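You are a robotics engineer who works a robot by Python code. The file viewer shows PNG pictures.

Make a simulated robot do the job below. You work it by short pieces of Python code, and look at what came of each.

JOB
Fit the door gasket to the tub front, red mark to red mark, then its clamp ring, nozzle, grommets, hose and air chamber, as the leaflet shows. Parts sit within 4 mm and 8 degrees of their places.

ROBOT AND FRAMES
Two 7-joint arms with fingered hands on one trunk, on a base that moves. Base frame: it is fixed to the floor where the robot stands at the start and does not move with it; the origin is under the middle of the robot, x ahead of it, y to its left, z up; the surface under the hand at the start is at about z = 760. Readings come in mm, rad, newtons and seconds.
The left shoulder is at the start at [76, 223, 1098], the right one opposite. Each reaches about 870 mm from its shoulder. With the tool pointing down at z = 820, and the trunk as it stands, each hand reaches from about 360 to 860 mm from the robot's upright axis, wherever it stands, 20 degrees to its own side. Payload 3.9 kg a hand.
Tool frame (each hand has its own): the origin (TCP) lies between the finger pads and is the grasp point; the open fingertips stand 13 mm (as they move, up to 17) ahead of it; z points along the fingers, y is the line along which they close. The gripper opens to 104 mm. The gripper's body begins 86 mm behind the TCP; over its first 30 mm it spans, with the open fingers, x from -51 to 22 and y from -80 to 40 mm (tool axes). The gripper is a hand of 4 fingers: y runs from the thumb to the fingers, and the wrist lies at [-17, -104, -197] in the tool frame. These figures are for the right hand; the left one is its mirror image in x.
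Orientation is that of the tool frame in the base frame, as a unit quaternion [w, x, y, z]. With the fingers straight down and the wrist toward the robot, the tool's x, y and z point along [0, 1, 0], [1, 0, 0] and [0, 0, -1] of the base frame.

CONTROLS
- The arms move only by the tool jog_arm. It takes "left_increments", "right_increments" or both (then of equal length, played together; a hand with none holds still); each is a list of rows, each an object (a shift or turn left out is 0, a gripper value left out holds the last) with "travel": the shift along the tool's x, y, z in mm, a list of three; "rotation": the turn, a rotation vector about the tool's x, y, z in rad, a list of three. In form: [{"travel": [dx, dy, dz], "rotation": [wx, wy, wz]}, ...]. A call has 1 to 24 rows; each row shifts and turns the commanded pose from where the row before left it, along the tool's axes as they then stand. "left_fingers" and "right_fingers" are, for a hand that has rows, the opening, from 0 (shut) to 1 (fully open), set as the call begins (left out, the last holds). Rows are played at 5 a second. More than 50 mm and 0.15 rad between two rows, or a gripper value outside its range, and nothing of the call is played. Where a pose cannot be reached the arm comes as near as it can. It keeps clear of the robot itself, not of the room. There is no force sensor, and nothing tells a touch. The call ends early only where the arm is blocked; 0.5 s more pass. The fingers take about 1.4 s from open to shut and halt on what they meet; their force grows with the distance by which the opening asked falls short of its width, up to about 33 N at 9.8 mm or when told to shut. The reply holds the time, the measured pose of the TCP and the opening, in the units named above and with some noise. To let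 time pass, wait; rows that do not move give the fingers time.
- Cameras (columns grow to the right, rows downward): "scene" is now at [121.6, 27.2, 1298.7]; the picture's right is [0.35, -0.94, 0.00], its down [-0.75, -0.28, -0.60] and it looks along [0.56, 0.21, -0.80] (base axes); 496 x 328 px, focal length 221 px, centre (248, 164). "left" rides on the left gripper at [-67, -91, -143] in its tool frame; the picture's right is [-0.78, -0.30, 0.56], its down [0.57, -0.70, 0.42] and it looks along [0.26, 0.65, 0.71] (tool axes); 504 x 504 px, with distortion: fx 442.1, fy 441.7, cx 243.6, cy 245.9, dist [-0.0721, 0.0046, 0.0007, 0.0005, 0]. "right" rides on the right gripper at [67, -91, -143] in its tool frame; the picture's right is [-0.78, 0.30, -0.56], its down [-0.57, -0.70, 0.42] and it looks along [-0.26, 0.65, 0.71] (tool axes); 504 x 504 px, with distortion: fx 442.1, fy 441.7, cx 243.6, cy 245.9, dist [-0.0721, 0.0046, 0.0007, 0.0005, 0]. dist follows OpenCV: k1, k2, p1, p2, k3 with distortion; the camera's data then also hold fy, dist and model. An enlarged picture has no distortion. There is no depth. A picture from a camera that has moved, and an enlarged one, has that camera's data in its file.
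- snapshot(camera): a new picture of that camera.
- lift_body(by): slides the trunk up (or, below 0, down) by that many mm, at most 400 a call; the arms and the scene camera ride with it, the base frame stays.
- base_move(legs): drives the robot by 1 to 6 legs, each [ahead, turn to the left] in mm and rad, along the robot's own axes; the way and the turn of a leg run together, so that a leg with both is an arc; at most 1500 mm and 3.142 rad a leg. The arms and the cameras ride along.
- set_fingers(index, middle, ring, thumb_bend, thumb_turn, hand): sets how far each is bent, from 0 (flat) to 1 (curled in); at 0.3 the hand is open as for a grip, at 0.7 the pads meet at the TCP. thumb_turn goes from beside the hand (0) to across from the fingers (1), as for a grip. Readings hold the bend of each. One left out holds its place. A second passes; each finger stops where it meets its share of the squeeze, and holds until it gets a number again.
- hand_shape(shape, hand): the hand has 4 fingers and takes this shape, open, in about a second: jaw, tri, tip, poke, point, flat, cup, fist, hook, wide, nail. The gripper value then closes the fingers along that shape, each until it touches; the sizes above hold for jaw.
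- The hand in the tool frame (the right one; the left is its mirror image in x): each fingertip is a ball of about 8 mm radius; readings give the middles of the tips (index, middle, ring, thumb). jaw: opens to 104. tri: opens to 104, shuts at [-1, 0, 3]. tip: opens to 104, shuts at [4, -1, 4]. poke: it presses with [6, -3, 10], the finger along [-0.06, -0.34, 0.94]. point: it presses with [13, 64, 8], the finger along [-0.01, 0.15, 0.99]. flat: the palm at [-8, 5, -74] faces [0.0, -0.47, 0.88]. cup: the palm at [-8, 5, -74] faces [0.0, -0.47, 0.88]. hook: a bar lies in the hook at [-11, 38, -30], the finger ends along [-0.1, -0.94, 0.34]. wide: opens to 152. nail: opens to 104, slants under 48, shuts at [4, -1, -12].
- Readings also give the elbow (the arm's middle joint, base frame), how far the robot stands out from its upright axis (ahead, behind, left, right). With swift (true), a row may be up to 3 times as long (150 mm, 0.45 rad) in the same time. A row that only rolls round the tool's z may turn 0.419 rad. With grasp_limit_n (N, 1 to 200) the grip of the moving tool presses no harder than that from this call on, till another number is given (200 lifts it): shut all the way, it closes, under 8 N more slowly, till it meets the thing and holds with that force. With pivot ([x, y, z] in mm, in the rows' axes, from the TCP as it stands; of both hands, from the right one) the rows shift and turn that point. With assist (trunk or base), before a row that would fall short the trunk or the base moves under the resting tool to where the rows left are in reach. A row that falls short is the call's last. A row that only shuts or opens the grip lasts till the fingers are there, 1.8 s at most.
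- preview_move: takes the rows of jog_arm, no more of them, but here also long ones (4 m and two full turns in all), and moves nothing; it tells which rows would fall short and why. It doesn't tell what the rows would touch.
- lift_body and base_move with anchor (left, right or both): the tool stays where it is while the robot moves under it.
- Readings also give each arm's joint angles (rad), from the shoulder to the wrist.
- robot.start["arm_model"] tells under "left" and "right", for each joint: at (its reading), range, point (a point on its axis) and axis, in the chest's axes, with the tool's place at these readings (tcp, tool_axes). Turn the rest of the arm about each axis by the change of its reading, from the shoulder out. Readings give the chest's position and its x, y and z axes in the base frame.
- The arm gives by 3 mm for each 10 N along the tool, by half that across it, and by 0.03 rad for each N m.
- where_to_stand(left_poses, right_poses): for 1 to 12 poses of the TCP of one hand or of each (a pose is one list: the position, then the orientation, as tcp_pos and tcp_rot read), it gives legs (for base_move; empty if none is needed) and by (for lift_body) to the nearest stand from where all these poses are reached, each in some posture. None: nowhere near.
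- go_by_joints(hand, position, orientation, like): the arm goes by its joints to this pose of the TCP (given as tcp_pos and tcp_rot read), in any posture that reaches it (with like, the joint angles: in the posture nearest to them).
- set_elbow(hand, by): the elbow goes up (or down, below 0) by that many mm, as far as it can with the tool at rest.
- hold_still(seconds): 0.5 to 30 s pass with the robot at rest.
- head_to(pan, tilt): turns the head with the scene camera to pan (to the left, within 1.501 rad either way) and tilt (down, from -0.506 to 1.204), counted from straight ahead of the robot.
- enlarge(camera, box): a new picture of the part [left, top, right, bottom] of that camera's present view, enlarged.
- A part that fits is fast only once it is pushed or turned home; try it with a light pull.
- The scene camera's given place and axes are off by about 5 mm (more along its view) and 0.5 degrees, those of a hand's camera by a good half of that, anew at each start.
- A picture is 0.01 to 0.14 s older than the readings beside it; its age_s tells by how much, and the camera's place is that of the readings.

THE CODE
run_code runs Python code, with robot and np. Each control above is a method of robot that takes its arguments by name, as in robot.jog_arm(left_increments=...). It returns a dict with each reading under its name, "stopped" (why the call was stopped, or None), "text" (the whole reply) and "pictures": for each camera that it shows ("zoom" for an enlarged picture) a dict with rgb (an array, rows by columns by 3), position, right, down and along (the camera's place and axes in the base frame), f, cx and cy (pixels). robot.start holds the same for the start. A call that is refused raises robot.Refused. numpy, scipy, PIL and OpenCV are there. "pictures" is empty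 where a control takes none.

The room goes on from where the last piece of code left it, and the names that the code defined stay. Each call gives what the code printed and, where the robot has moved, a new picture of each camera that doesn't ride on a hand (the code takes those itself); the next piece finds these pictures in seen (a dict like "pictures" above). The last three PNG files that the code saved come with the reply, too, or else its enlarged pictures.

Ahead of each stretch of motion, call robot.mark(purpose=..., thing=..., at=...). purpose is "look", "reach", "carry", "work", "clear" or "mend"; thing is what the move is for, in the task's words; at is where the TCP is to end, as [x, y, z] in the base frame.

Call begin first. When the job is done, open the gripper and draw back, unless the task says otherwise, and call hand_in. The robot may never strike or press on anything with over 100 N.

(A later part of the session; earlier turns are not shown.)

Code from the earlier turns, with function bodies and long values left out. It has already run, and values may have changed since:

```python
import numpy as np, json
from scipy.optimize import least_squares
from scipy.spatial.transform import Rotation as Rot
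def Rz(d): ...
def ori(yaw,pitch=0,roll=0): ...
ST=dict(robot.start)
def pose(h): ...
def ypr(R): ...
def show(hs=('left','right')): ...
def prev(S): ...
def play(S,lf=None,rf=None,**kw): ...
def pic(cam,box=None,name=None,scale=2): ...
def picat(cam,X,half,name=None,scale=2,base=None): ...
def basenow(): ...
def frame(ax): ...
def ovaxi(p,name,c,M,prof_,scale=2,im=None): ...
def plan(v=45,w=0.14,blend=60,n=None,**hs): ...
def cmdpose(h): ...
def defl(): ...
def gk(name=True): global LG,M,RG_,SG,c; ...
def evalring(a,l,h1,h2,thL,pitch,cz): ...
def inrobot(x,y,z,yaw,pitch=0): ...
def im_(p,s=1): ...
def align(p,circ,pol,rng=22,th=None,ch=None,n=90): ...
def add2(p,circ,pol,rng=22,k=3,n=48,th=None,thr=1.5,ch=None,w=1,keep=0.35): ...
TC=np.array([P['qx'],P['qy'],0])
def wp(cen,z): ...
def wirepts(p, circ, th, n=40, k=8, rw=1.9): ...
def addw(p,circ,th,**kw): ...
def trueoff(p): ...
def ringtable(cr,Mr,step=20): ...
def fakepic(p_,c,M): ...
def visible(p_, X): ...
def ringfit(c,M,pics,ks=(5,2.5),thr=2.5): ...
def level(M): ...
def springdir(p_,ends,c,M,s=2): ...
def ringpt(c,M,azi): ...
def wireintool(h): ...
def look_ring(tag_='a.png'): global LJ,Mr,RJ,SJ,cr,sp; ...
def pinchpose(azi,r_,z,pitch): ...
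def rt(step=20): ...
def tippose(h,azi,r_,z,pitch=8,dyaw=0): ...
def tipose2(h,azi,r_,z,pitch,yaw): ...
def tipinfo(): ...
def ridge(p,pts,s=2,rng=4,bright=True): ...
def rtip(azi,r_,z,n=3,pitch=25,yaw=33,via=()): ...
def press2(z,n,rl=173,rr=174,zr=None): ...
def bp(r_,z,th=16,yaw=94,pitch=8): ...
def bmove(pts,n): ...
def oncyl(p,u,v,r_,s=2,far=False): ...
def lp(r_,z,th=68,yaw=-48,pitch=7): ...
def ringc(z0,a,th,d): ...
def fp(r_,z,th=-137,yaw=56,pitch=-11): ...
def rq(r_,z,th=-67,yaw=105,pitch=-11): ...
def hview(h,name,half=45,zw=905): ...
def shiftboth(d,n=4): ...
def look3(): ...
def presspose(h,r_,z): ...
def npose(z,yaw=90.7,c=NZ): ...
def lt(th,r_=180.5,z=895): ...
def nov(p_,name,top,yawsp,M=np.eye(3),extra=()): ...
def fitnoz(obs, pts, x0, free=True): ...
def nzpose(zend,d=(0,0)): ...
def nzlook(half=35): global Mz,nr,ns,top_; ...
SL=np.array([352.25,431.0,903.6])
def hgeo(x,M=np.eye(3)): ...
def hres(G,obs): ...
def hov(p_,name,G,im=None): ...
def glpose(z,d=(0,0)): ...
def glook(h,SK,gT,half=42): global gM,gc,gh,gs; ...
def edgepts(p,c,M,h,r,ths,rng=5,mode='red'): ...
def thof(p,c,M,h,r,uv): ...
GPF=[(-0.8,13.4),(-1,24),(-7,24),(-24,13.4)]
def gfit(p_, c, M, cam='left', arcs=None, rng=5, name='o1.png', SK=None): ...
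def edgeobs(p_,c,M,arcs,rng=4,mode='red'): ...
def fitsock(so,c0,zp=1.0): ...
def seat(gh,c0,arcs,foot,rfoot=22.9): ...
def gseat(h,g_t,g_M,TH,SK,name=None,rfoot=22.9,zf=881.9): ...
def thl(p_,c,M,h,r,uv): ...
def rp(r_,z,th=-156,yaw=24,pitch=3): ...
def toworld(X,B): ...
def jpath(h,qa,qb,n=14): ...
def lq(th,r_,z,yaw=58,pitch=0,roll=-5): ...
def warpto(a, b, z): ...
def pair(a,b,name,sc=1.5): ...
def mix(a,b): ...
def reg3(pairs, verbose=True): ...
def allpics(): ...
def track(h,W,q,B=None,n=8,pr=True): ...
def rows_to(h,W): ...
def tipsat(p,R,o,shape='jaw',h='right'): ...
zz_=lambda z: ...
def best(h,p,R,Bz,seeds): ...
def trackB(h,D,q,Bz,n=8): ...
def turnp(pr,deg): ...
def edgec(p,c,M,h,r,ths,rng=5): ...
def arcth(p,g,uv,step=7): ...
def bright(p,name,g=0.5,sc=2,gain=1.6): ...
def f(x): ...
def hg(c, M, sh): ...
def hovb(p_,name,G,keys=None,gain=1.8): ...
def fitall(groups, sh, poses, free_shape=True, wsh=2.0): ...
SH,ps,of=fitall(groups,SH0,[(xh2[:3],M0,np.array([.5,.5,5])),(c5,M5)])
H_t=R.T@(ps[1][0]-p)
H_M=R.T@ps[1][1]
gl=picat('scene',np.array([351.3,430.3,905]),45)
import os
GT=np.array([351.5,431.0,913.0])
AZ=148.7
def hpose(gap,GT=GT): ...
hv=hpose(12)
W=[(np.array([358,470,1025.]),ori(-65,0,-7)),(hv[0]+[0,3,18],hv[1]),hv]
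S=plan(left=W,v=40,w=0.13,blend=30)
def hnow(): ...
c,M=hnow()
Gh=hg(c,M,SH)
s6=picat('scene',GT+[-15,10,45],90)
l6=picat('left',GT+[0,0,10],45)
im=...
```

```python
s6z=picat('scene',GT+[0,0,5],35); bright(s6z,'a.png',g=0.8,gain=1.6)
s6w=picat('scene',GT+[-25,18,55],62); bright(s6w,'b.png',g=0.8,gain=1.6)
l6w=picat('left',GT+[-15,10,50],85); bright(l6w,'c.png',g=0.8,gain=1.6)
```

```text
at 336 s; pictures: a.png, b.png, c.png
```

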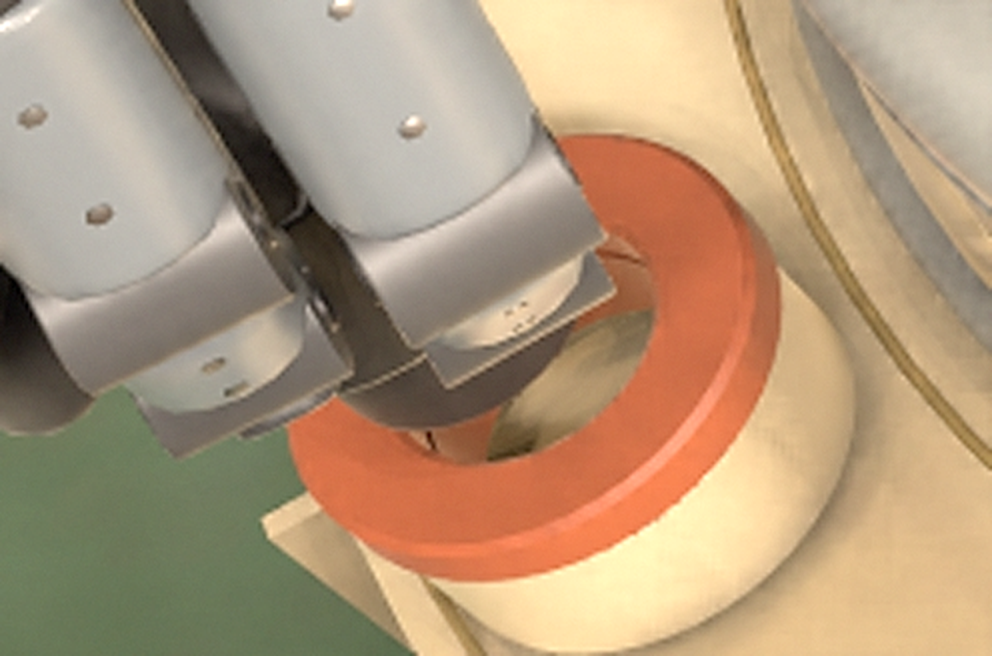

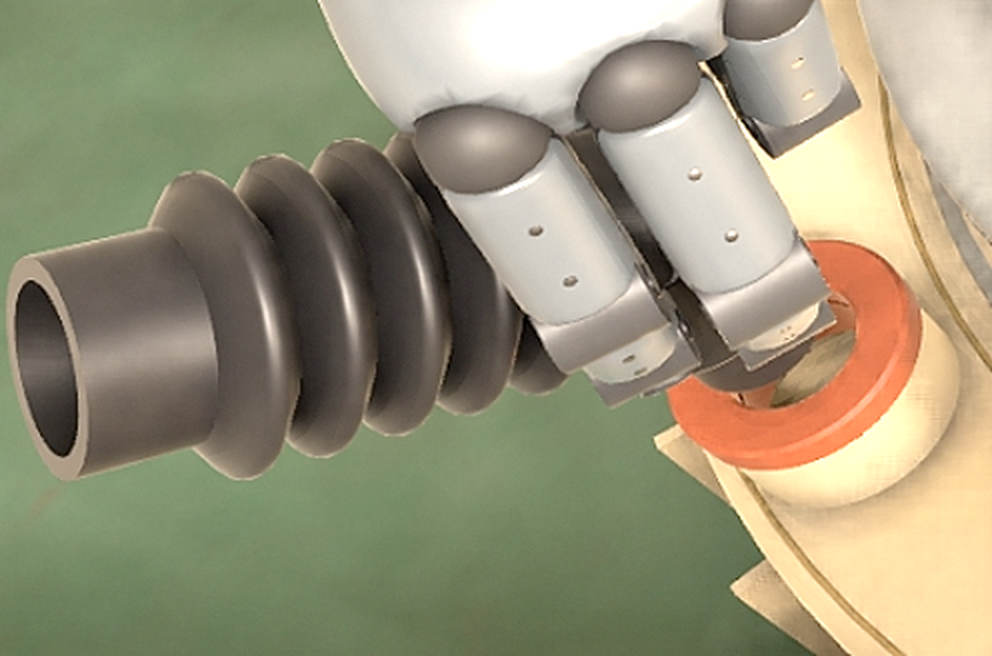

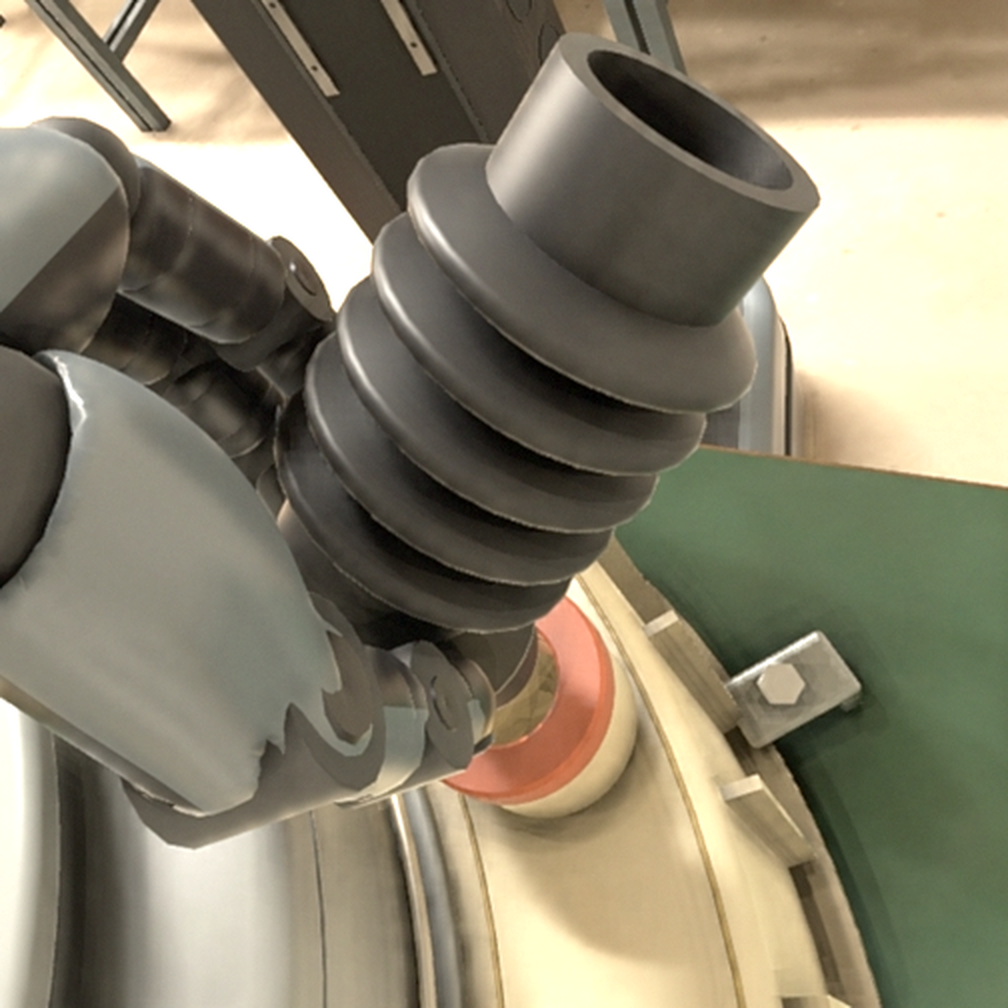

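```python
I3=np.eye(3)
def gg(g): return dict(gb=(g,I3,-0.8,13.4),gt=(g,I3,-1,24),gl=(g,I3,-7,24))
def refine(p_,G,d,rng=2.5):
    return {k:edgec(p_,*G[k.rstrip('_')],arcth(p_,G[k.rstrip('_')],u,step=5),rng=rng)*2 for k,u in d.items()}
def joint(groups,geo,c0,M0,g0,sh,wsh=0.0,rp=5,pp=3,verbose=True):
    m=len(groups); n=len(sh)
    def un(x): return c0+x[:3],Rot.from_rotvec(x[3:6]/57.3).as_matrix()@M0,g0+x[6:9],x[9:9+3*m].reshape(m,3),sh+x[9+3*m:]*wsh
    def f(x):
        c,M,g,of,s_=un(x); o=[]
        for j,(p_,d,sg) in enumerate(groups):
            G={**geo(c+of[j],M,s_),**gg(g+of[j])}; o.append(hres(G,[(p_,k.rstrip('_'),u) for k,u in d.items()])/sg)
        return np.concatenate(o+[x[:3]/pp,x[3:6]/rp,x[6:9]/2,of.ravel()/1.5,x[9+3*m:]])
    s=least_squares(f,np.zeros(9+3*m+n),loss='soft_l1',f_scale=1.5); c,M,g,of,s_=un(s.x)
    if verbose:
        st=geo(c,M,s_)['stem']; e=st[0]+st[1][:,2]*st[2]
        print('rms %.2f'%np.sqrt((s.fun**2).mean()),'stem end - bore',(e-g).round(2),'tilt',np.degrees(M[:2,2]).round(2),'az %.1f'%np.degrees(np.arctan2(M[1,0],M[0,0])),'g',g.round(1))
    return c,M,g,of,s_
D6=[(s6z,{'stem':[(345,404),(380,422),(420,429),(470,420),(510,400),(545,370),(572,335)],'base':[(345,395),(380,382),(420,362)],'gb':[(410,440),(450,460),(490,463),(540,450),(590,420),(630,378),(652,325)],'gl':[(400,566),(480,581),(560,568),(640,532),(710,470),(760,390),(780,310)],'gt':[(570,135),(620,135),(680,158),(725,193)],'gt_':[(290,430),(300,475)]},.3),
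(s6w,{'inn':[(16,305),(30,279),(55,310),(74,380),(72,445),(58,456),(32,420),(17,360)],'end':[(24,257),(7,300),(15,380),(45,460),(70,479)],'r5':[(175,178),(195,171),(215,177)],'r5_':[(228,476),(248,480),(272,465),(297,400)],'r3':[(372,428),(392,436),(420,420),(445,365)],'r1':[(515,386),(535,393),(555,385)],'gl':[(740,467),(800,466),(870,428),(912,365),(920,320)],'gt':[(815,241),(860,246),(890,268)]},.4),
(l6,{'base':[(516,574),(560,527),(590,470),(604,420)],'stem':[(517,611),(570,575),(603,520),(612,465)],'r1':[(15,20),(45,135),(130,260),(250,355),(400,422),(490,436),(570,424),(640,385),(680,340)],'r2':[(110,5),(215,160),(330,245),(480,310),(600,327),(690,308),(760,255),(783,200)],'r3':[(285,5),(400,100),(550,180),(680,209),(780,198),(860,140),(885,80)],'r4':[(570,3),(680,55),(800,79),(885,72),(960,30)],'gb':[(612,425),(645,470),(658,530),(645,600),(605,660),(560,685),(515,692)],'gl':[(390,773),(450,812),(530,826),(620,805),(700,750),(760,665),(785,560),(775,470)]},.25),
(l6w,{'inn':[(587,58),(605,48),(680,78),(750,128),(792,180),(775,190),(700,157),(620,100)],'end':[(558,42),(580,32),(660,56),(750,115),(805,172),(819,200)],'r5':[(485,144),(425,155),(408,200),(450,280),(560,368),(680,412),(740,398),(755,355)],'r1':[(280,420),(280,480),(340,565),(420,617),(500,632),(550,612)],'gl':[(445,782),(510,804),(570,780),(608,720),(612,670)]},.35)]
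c,M=hnow()
c6,M6,g6,of6,s_=joint(D6,hg,c,M,GT,SH)
c6,M6,g6,of6,SH6=joint(D6,hg,c,M,GT,SH,wsh=.5); print(SH6.round(2)); print(of6.round(1))
D6r=[(p_,refine(p_,{**hg(c6+of6[j],M6,SH6),**gg(g6+of6[j])},d),sg*1.5) for j,(p_,d,sg) in enumerate(D6)]
c6r,M6r,g6r,of6r,SH6r=joint(D6r,hg,c6,M6,g6,SH6,wsh=.3)
for j,nm in ((0,'a.png'),(1,'b.png'),(2,'c.png')):
    hovb(D6[j][0],nm,{**hg(c6+of6[j],M6,SH6),**gg(g6+of6[j])},gain=1.5)
```

```text
rms 1.28 stem end - bore [-2.41 -0.7  12.14] tilt [0.63 0.63] az 149.7 g [352.9 430.4 910.9]
rms 1.07 stem end - bore [-2.42 -0.62 12.25] tilt [0.71 1.11] az 150.5 g [352.7 430.3 912.6]
[ 36.07 -27.84   1.75  19.13 -49.63  12.73  91.53  18.66  14.72  20.76  11.52  27.01]
[[-0.6  0.5  0.9]
 [-0.7  0.7  0.6]
 [ 1.1 -0.7 -0.9]
 [ 0.9 -0.6 -0.6]]
rms 0.42 stem end - bore [-2.44 -0.74 12.59] tilt [0.84 1.28] az 150.8 g [352.8 429.9 913. ]
at 336 s; pictures: a.png, b.png, c.png
```

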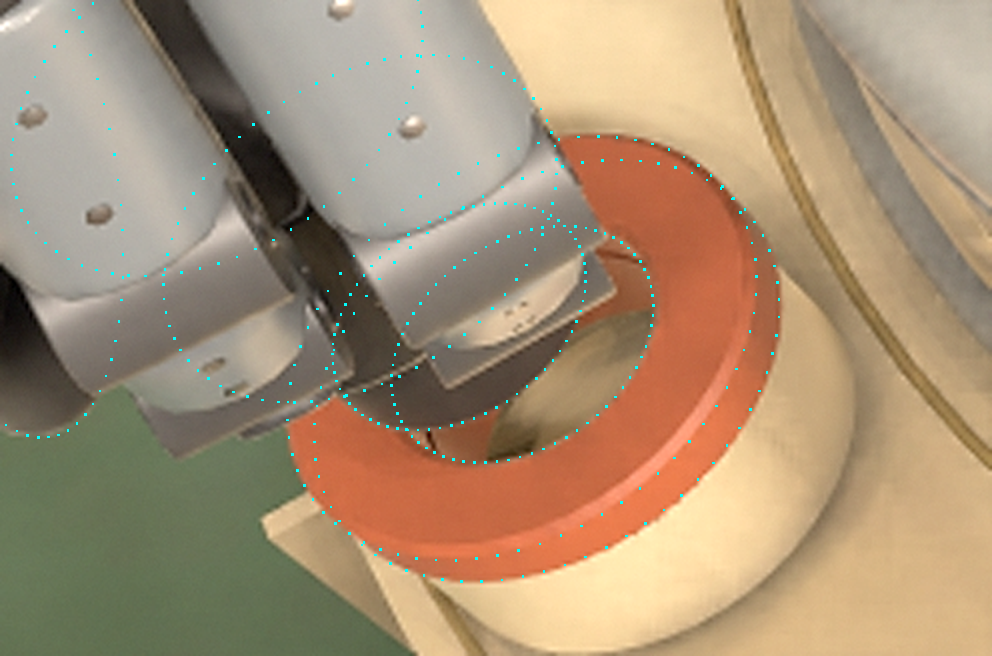

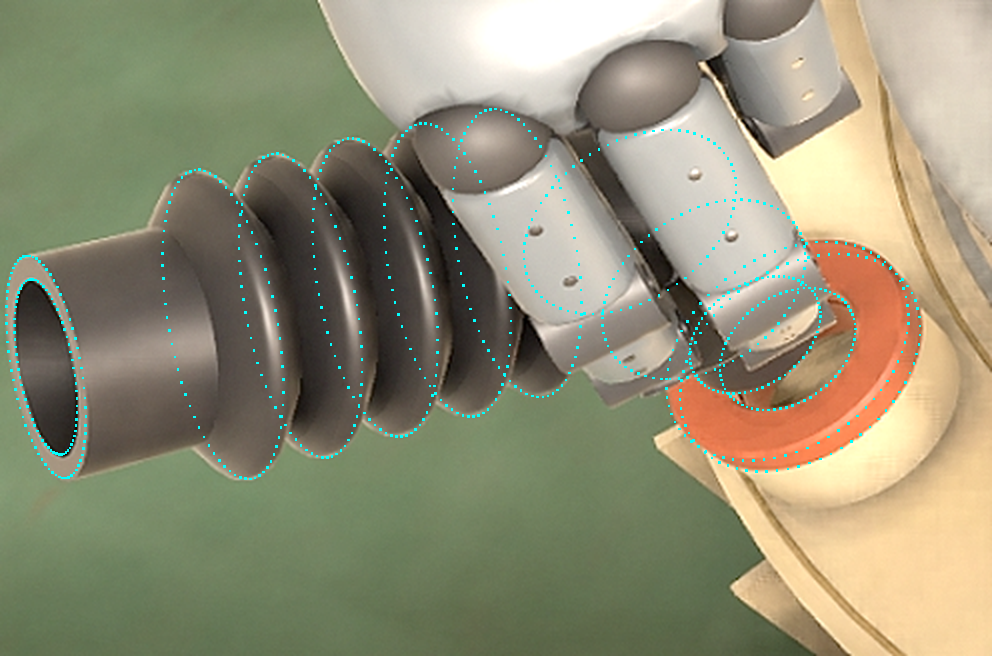

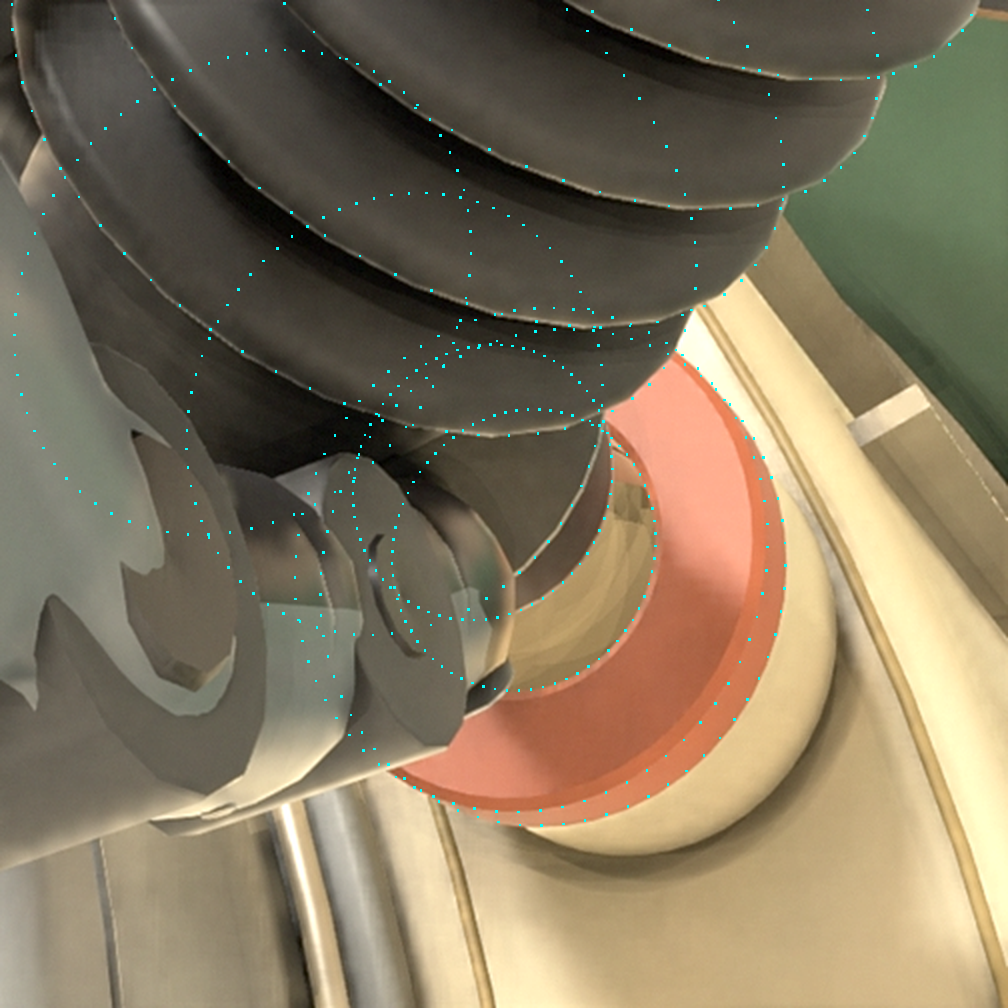

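```python
def corr(h,e_now,M_now,e_t,M_t):
    pc,Rc=cmdpose(h); Q=M_t@M_now.T; return Q@(pc-e_now)+e_t,Q@Rc
SH=(SH6+SH6r)/2
Mn=Rot.from_matrix([M6,M6r]).mean().as_matrix(); Mn=frame([0.7/57.3,1.0/57.3,1])
Mn=Rot.from_rotvec([-1.0/57.3,0.7/57.3,0]).as_matrix()@Rz(150.3); print(np.degrees(Mn[:2,2]))
e6=g6+[-2.42,-0.68,12.3]
p,R=pose('left'); H_t=R.T@(c6-p); H_M=R.T@M6
tg=corr('left',e6,Mn,g6+[0,0,2.2],Rz(AZ)); print(tg[0],ypr(tg[1]))
THS=[{k:arcth(p_,{**hg(c6+of6[j],M6,SH6),**gg(g6+of6[j])}[k.rstrip('_')],u,step=5) for k,u in d.items()} for j,(p_,d,sg) in enumerate(D6)]
S=plan(left=[tg],n=3); play(S)
c,M=hnow()
s7z=picat('scene',GT+[0,0,5],35); s7w=picat('scene',GT+[-25,18,45],62); l7=picat('left',GT+[0,0,10],45); l7w=picat('left',GT+[-15,10,42],85)
G7={**hg(c,M,SH),**gg(g6)}
hovb(s7z,'a.png',G7,['base','stem','gb','gl'],gain=1.5); hovb(l7,'b.png',G7,['base','stem','gb','gl'],gain=1.5)
```

```text
[0.7 1. ]
[351.98 432.55 962.34] [-123.11    0.88   -8.76]
left at [351.2 431.9 962.2] miss [-0.78 -0.65 -0.14] rot miss deg [-0.19  0.18  0.08] w 26.5 q [0.754, 1.107, -0.874, 1.789, 1.855, -1.812, -1.759]
at 337 s; pictures: scene, a.png, b.png
```

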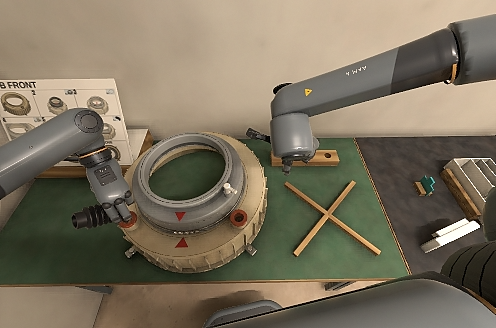

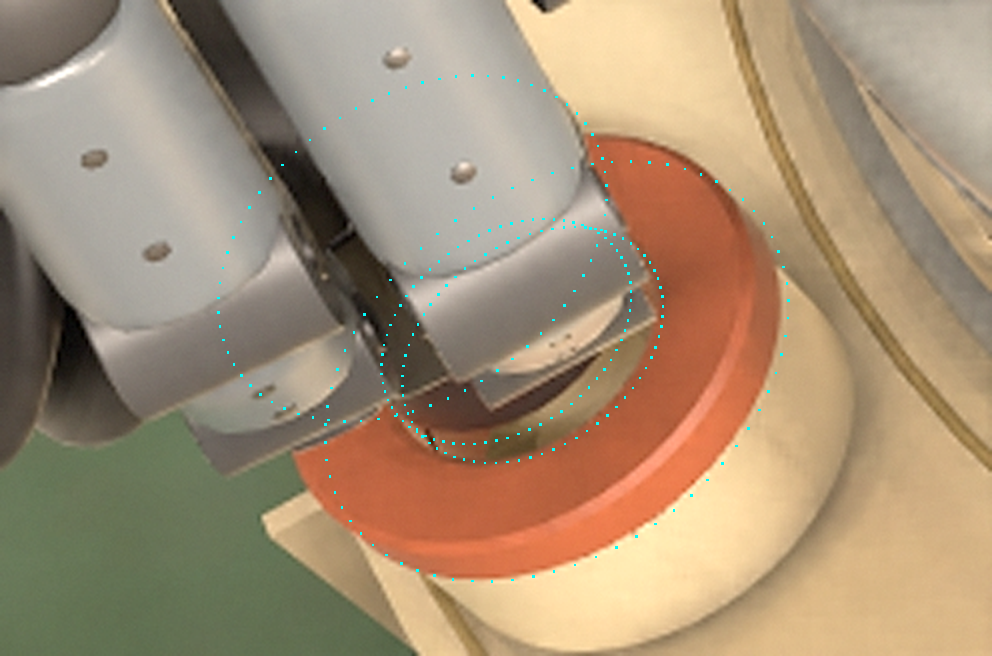

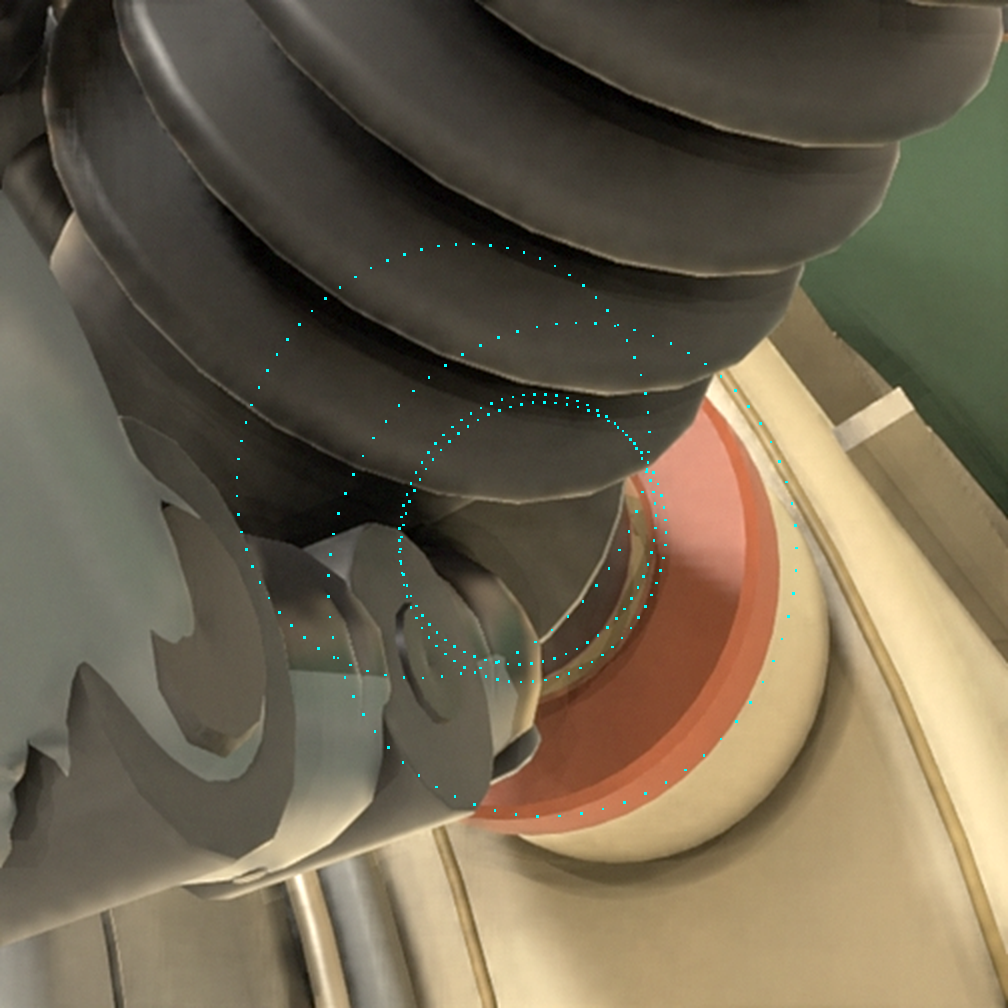

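```python
D7=[(s7z,{'stem':[(402,411),(430,427),(470,431),(520,420),(565,392),(592,363)],'base':[(393,398),(420,390),(445,380)],'gb':[(408,438),(450,459),(490,461),(540,448),(590,418),(630,376),(650,330)],'gl':[(400,563),(480,578),(560,566),(640,529),(710,467),(760,388),(780,308)],'gt':[(592,134),(630,137),(680,158),(725,193)]},.3),
(l7,{'base':[(543,641),(585,596),(612,540),(622,490)],'stem':[(543,681),(590,645),(620,595),(631,530)],'r1':[(47,80),(72,205),(150,322),(270,420),(420,489),(520,502),(600,492),(665,452),(703,405)],'r2':[(122,30),(165,140),(245,232),(360,312),(510,377),(630,394),(720,372),(785,315),(803,270)],'r3':[(250,3),(330,98),(480,200),(620,262),(715,276),(805,263),(875,208),(898,148)],'gb':[(630,478),(648,520),(648,575),(620,640),(585,676),(542,700)],'gl':[(475,825),(540,834),(620,810),(700,752),(757,665),(779,570),(772,485)]},.25)]
def autoD(p_,G,TH_,keys,rngs=(10,)):
    return {k:edgec(p_,*G[k.rstrip('_')],TH_[k],rng=rngs[0])*2 for k in keys}
c7,M7,g7,of7,_=joint(D7,hg,c,M,g6,SH,rp=1)
D7r=[(p_,refine(p_,{**hg(c7+of7[j],M7,SH),**gg(g7+of7[j])},d),sg*1.5) for j,(p_,d,sg) in enumerate(D7)]
for pw,TH_,j in((s7w,THS[1],0),(l7w,THS[3],1)):
    Gx={**hg(c7+of7[j],M7,SH),**gg(g7+of7[j])}; D7r.append((pw,autoD(pw,Gx,TH_,[k for k in TH_ if k not in('gt',)],(4,)),.6))
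c7r,M7r,g7r,of7r,_=joint(D7r,hg,c7,M7,g7,SH,rp=2); print(of7r.round(1))
for j,nm in ((0,'a.png'),(1,'b.png'),(2,'c.png')):
    hovb(D7r[j][0],nm,{**hg(c7r+of7r[j],M7r,SH),**gg(g7r+of7r[j])},['base','stem','gb','gl','r1','r5','end'],gain=1.5)
```

```text
rms 0.78 stem end - bore [0.58 0.88 3.95] tilt [0.06 0.21] az 150.0 g [353.1 430.2 912.4]
rms 0.67 stem end - bore [0.51 0.74 4.13] tilt [-0.05  0.27] az 150.0 g [353.5 430.2 912.1]
[[-1.1  0.7  1.1]
 [ 1.3 -1.  -1. ]
 [-1.1  1.1  0.4]
 [ 1.3 -0.8 -0.7]]
at 337 s; pictures: a.png, b.png, c.png
```

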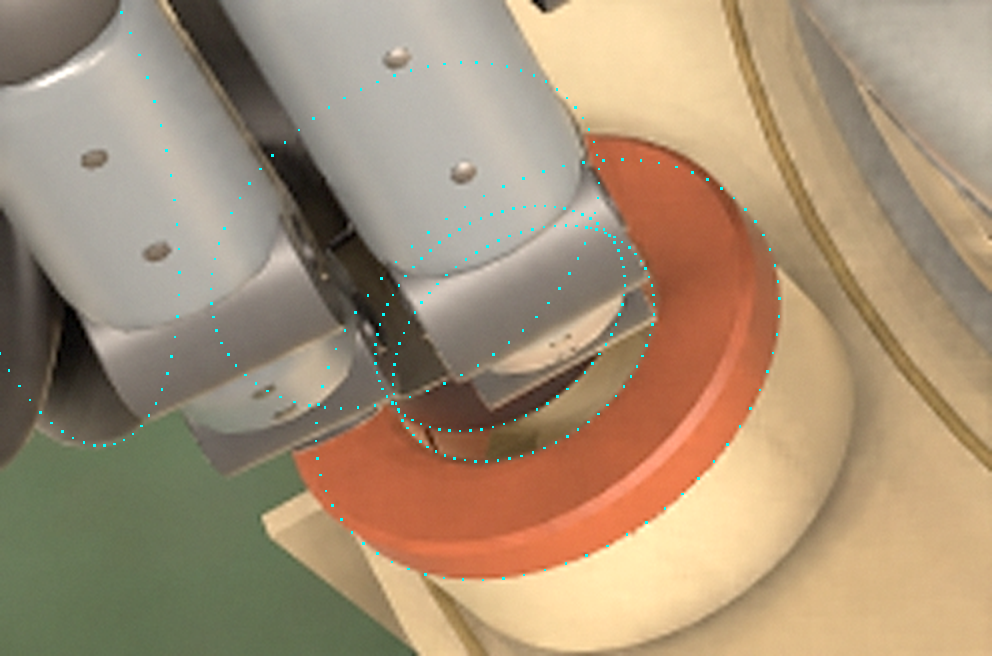

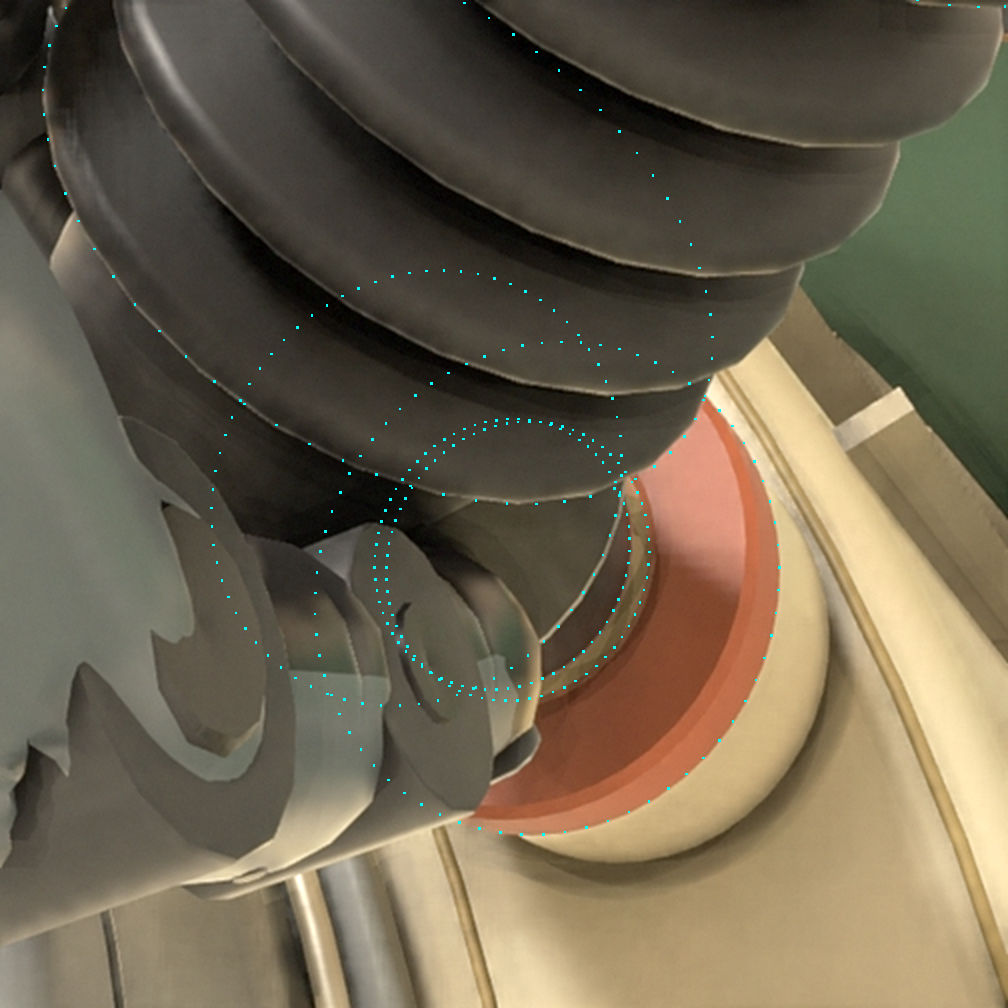

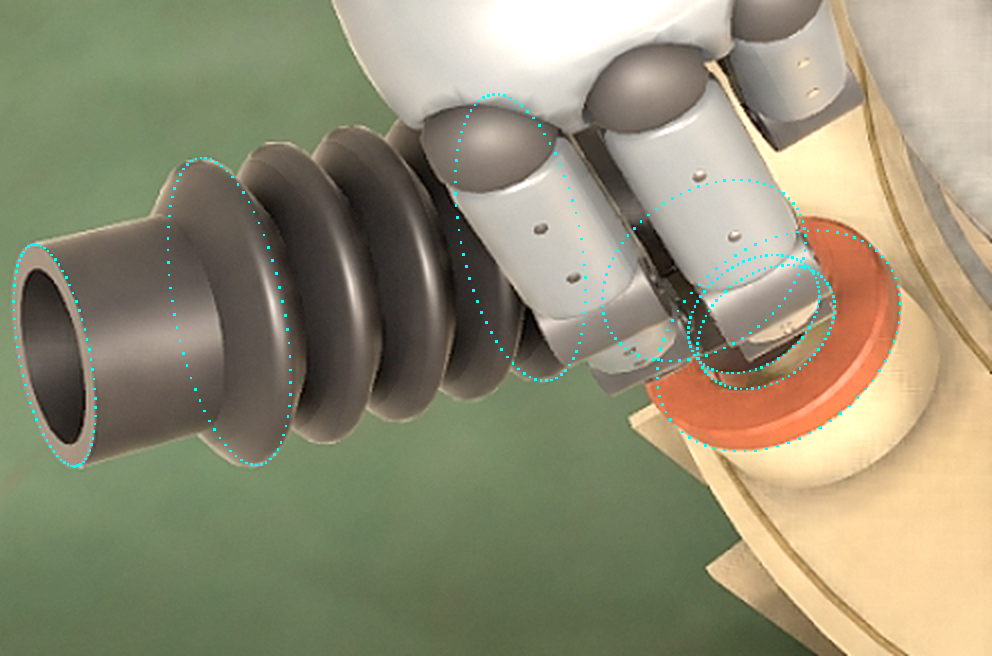

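```python
e7=g7r+[0.55,0.8,4.0]
tg=corr('left',e7,Rz(149.8),g7r+[0,0,2],Rz(AZ)); 
p,R=pose('left'); H_t=R.T@(c7r-p); H_M=R.T@M7r
S={'left':[cmdpose('left'),tg,(tg[0]+[0,0,-1.5],tg[1]),(tg[0]+[0,0,-3.5],tg[1]),(tg[0]+[0,0,-5.5],tg[1]),(tg[0]+[0,0,-7],tg[1])]}
play(S); defl()
s8z=picat('scene',GT+[0,0,5],35); l8=picat('left',GT+[0,0,10],45); bright(s8z,'a.png',g=.8,gain=1.5); bright(l8,'b.png',g=.8,gain=1.5)
```

```text
left at [349.2 431.1 953.2] miss [-2.44 -0.94 -0.21] rot miss deg [-0.2  -0.02  0.24] w 26.5 q [0.745, 1.093, -0.887, 1.78, 1.831, -1.805, -1.78]
left meas-cmd [-2.4  -0.83 -0.1 ] rot [-0.2  -0.03  0.24] z 953.2 tips [ 21.9   4.4  20.4   2.6  -5.3 -63.7 -25.    3.3]
right meas-cmd [-0.62 -1.07 -1.03] rot [ 0.04  0.12 -0.1 ] z 999.8 tips [ 35.4   3.6  35.8   4.6  -6.4 -53.9 -37.    2.9]
at 339 s; pictures: scene, a.png, b.png
```

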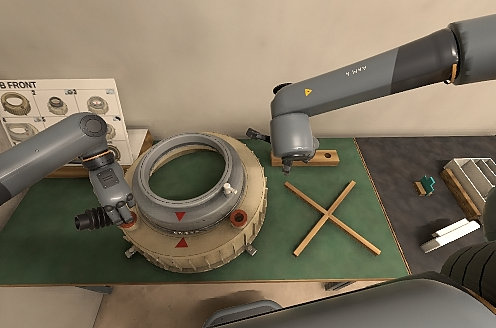

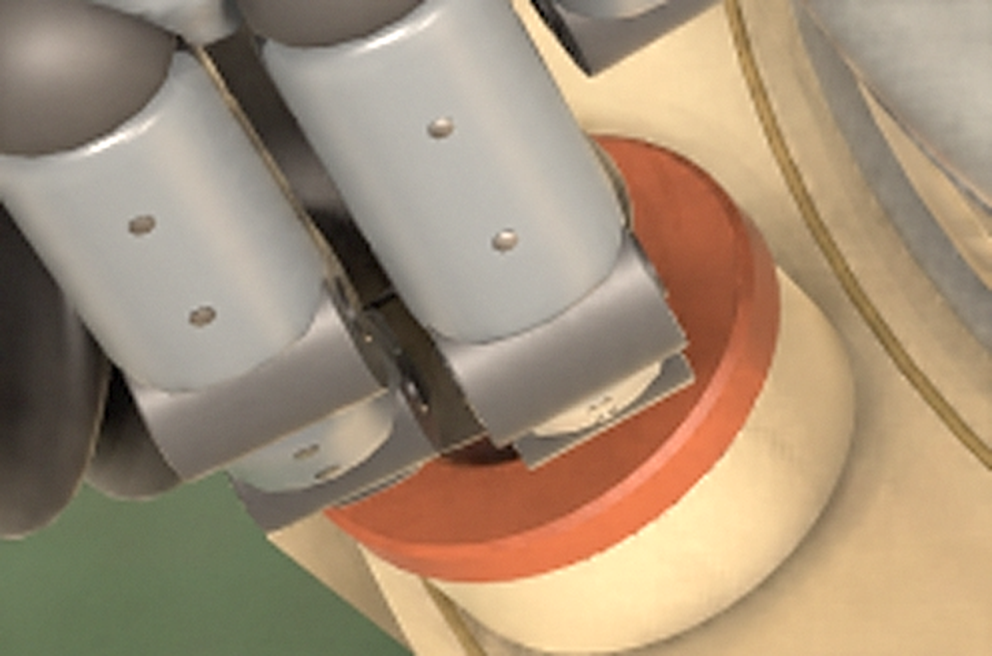

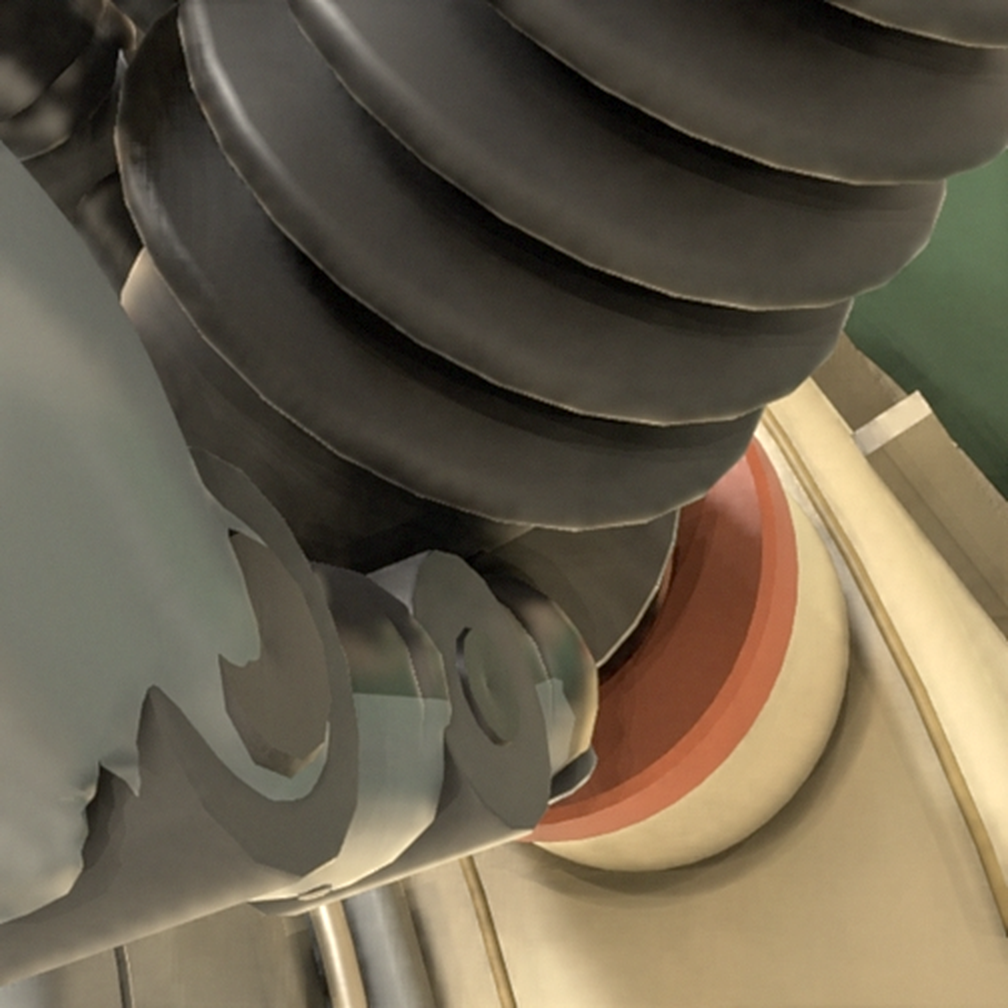

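```python
def hmeas(c,M,g,name=None,cams=('scene','left'),dz=0,rngs=(9,4,2.5)):
    P_=[]
    if 'scene' in cams: P_.append((picat('scene',g+[-25,18,35+dz],62),THS[1],['inn','end','r5','r5_','r3','r1','gl']))
    if 'left' in cams: P_.append((picat('left',g+[-15,10,35+dz],85),THS[3],['inn','end','r5','r1','gl']))
    of=np.array([of7r[2] if x[0]['cam']=='scene' else of7r[3] for x in P_]); c0,M0,g0=c,M,g
    for i,rng in enumerate(rngs):
        D=[(p_,autoD(p_,{**hg(c+of[j],M,SH),**gg(g+of[j])},TH_,ks,(rng,)),.5) for j,(p_,TH_,ks) in enumerate(P_)]
        c,M,g,of,_=joint(D,hg,c,M,g0,SH,rp=3,verbose=i==len(rngs)-1)
    print('shoulder above grommet %.2f'%(c[2]+SH[1]-g[2]))
    if name:
        for j,x in enumerate(P_): hovb(x[0],name+'ab'[j]+'.png',{**hg(c+of[j],M,SH),**gg(g+of[j])},['base','gl','r1','r5','end'],gain=1.5)
    return c,M,g,of,D
c,M=hnow(); m8=hmeas(c+[1,0,0],M,g7r,'m')
```

```text
rms 0.58 stem end - bore [ 1.03  1.41 -5.89] tilt [-1.65 -1.24] az 147.4 g [353.6 431.3 912.2]
shoulder above grommet 15.83
at 339 s; pictures: ma.png, mb.png
```

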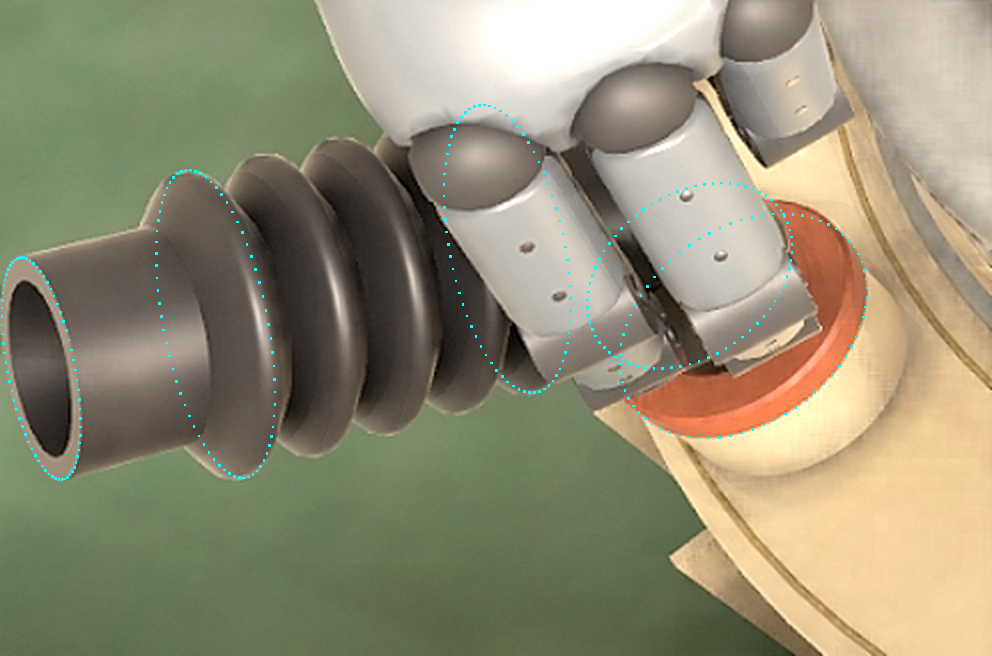

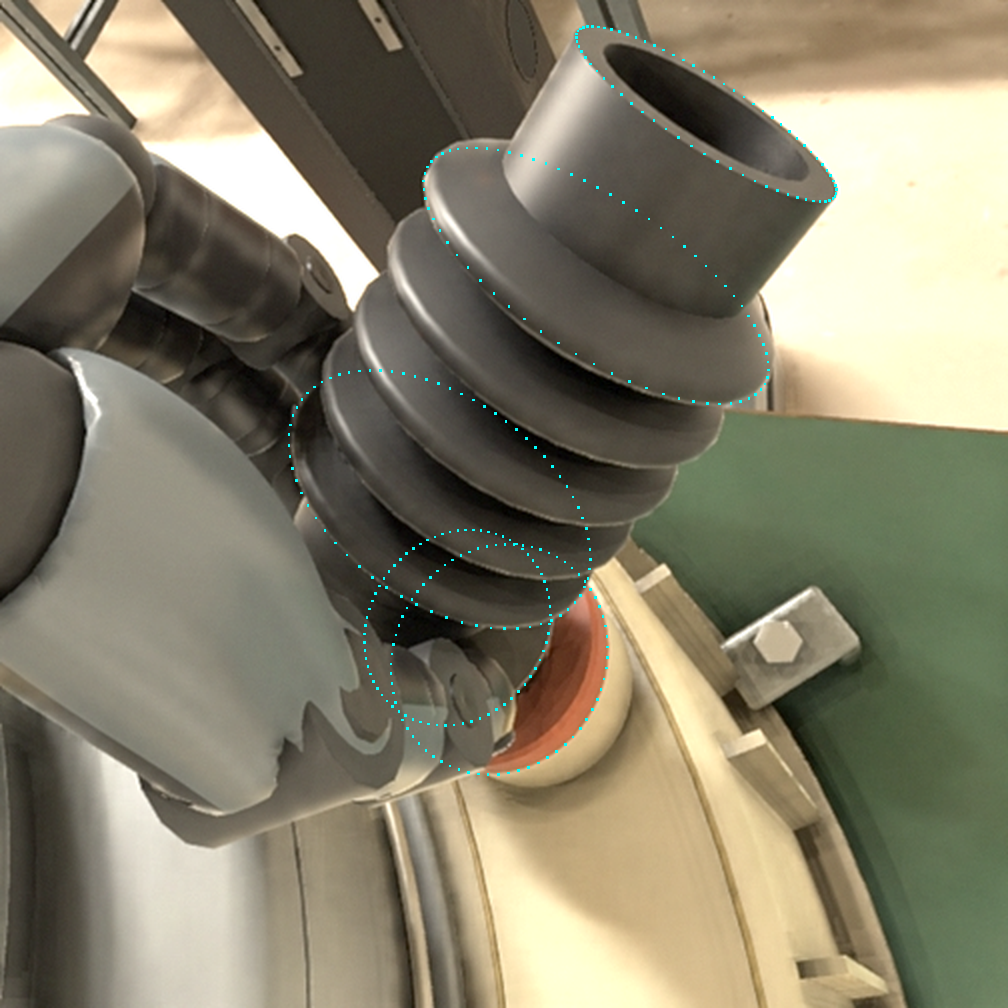

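```python
robot.mark(purpose='work',thing='hose',at=[float(v) for v in cmdpose('left')[0]+[0,0,-17]])
def dz(h,zs,dxy=(0,0),**kw):
    pc,Rc=cmdpose(h); zs=np.array(zs,float); f=np.linspace(0,1,len(zs)+1)[1:]
    return play({h:[(pc,Rc)]+[(pc+[dxy[0]*a,dxy[1]*a,z],Rc) for z,a in zip(zs,f)]},**kw)
dz('left',[-2,-5,-8,-11,-14,-16,-17]); defl()
c,M=hnow(); m9=hmeas(c+[1,0,0],M,g7r,'m',dz=-5)
l9=picat('left',GT+[0,0,5],45); bright(l9,'b.png',g=.8,gain=1.5)
```

```text
left at [352.8 432.5 938.4] miss [1.2  0.57 2.1 ] rot miss deg [-0.2  -0.03  0.24] w 26.4 q [0.735, 1.068, -0.902, 1.751, 1.803, -1.791, -1.803]
left meas-cmd [1.03 0.53 2.17] rot [-0.2  -0.02  0.24] z 938.4 tips [ 21.9   4.4  20.4   2.6  -5.3 -63.7 -25.    3.5]
right meas-cmd [-0.82 -1.77 -0.83] rot [ 0.04  0.12 -0.1 ] z 1000.0 tips [ 35.4   3.6  35.8   4.6  -6.4 -53.9 -37.    2.9]
rms 0.60 stem end - bore [  0.79   0.48 -19.76] tilt [-0.23 -0.24] az 149.0 g [353.7 430.9 911.5]
shoulder above grommet 1.99
at 340 s; pictures: scene, ma.png, mb.png, b.png
```

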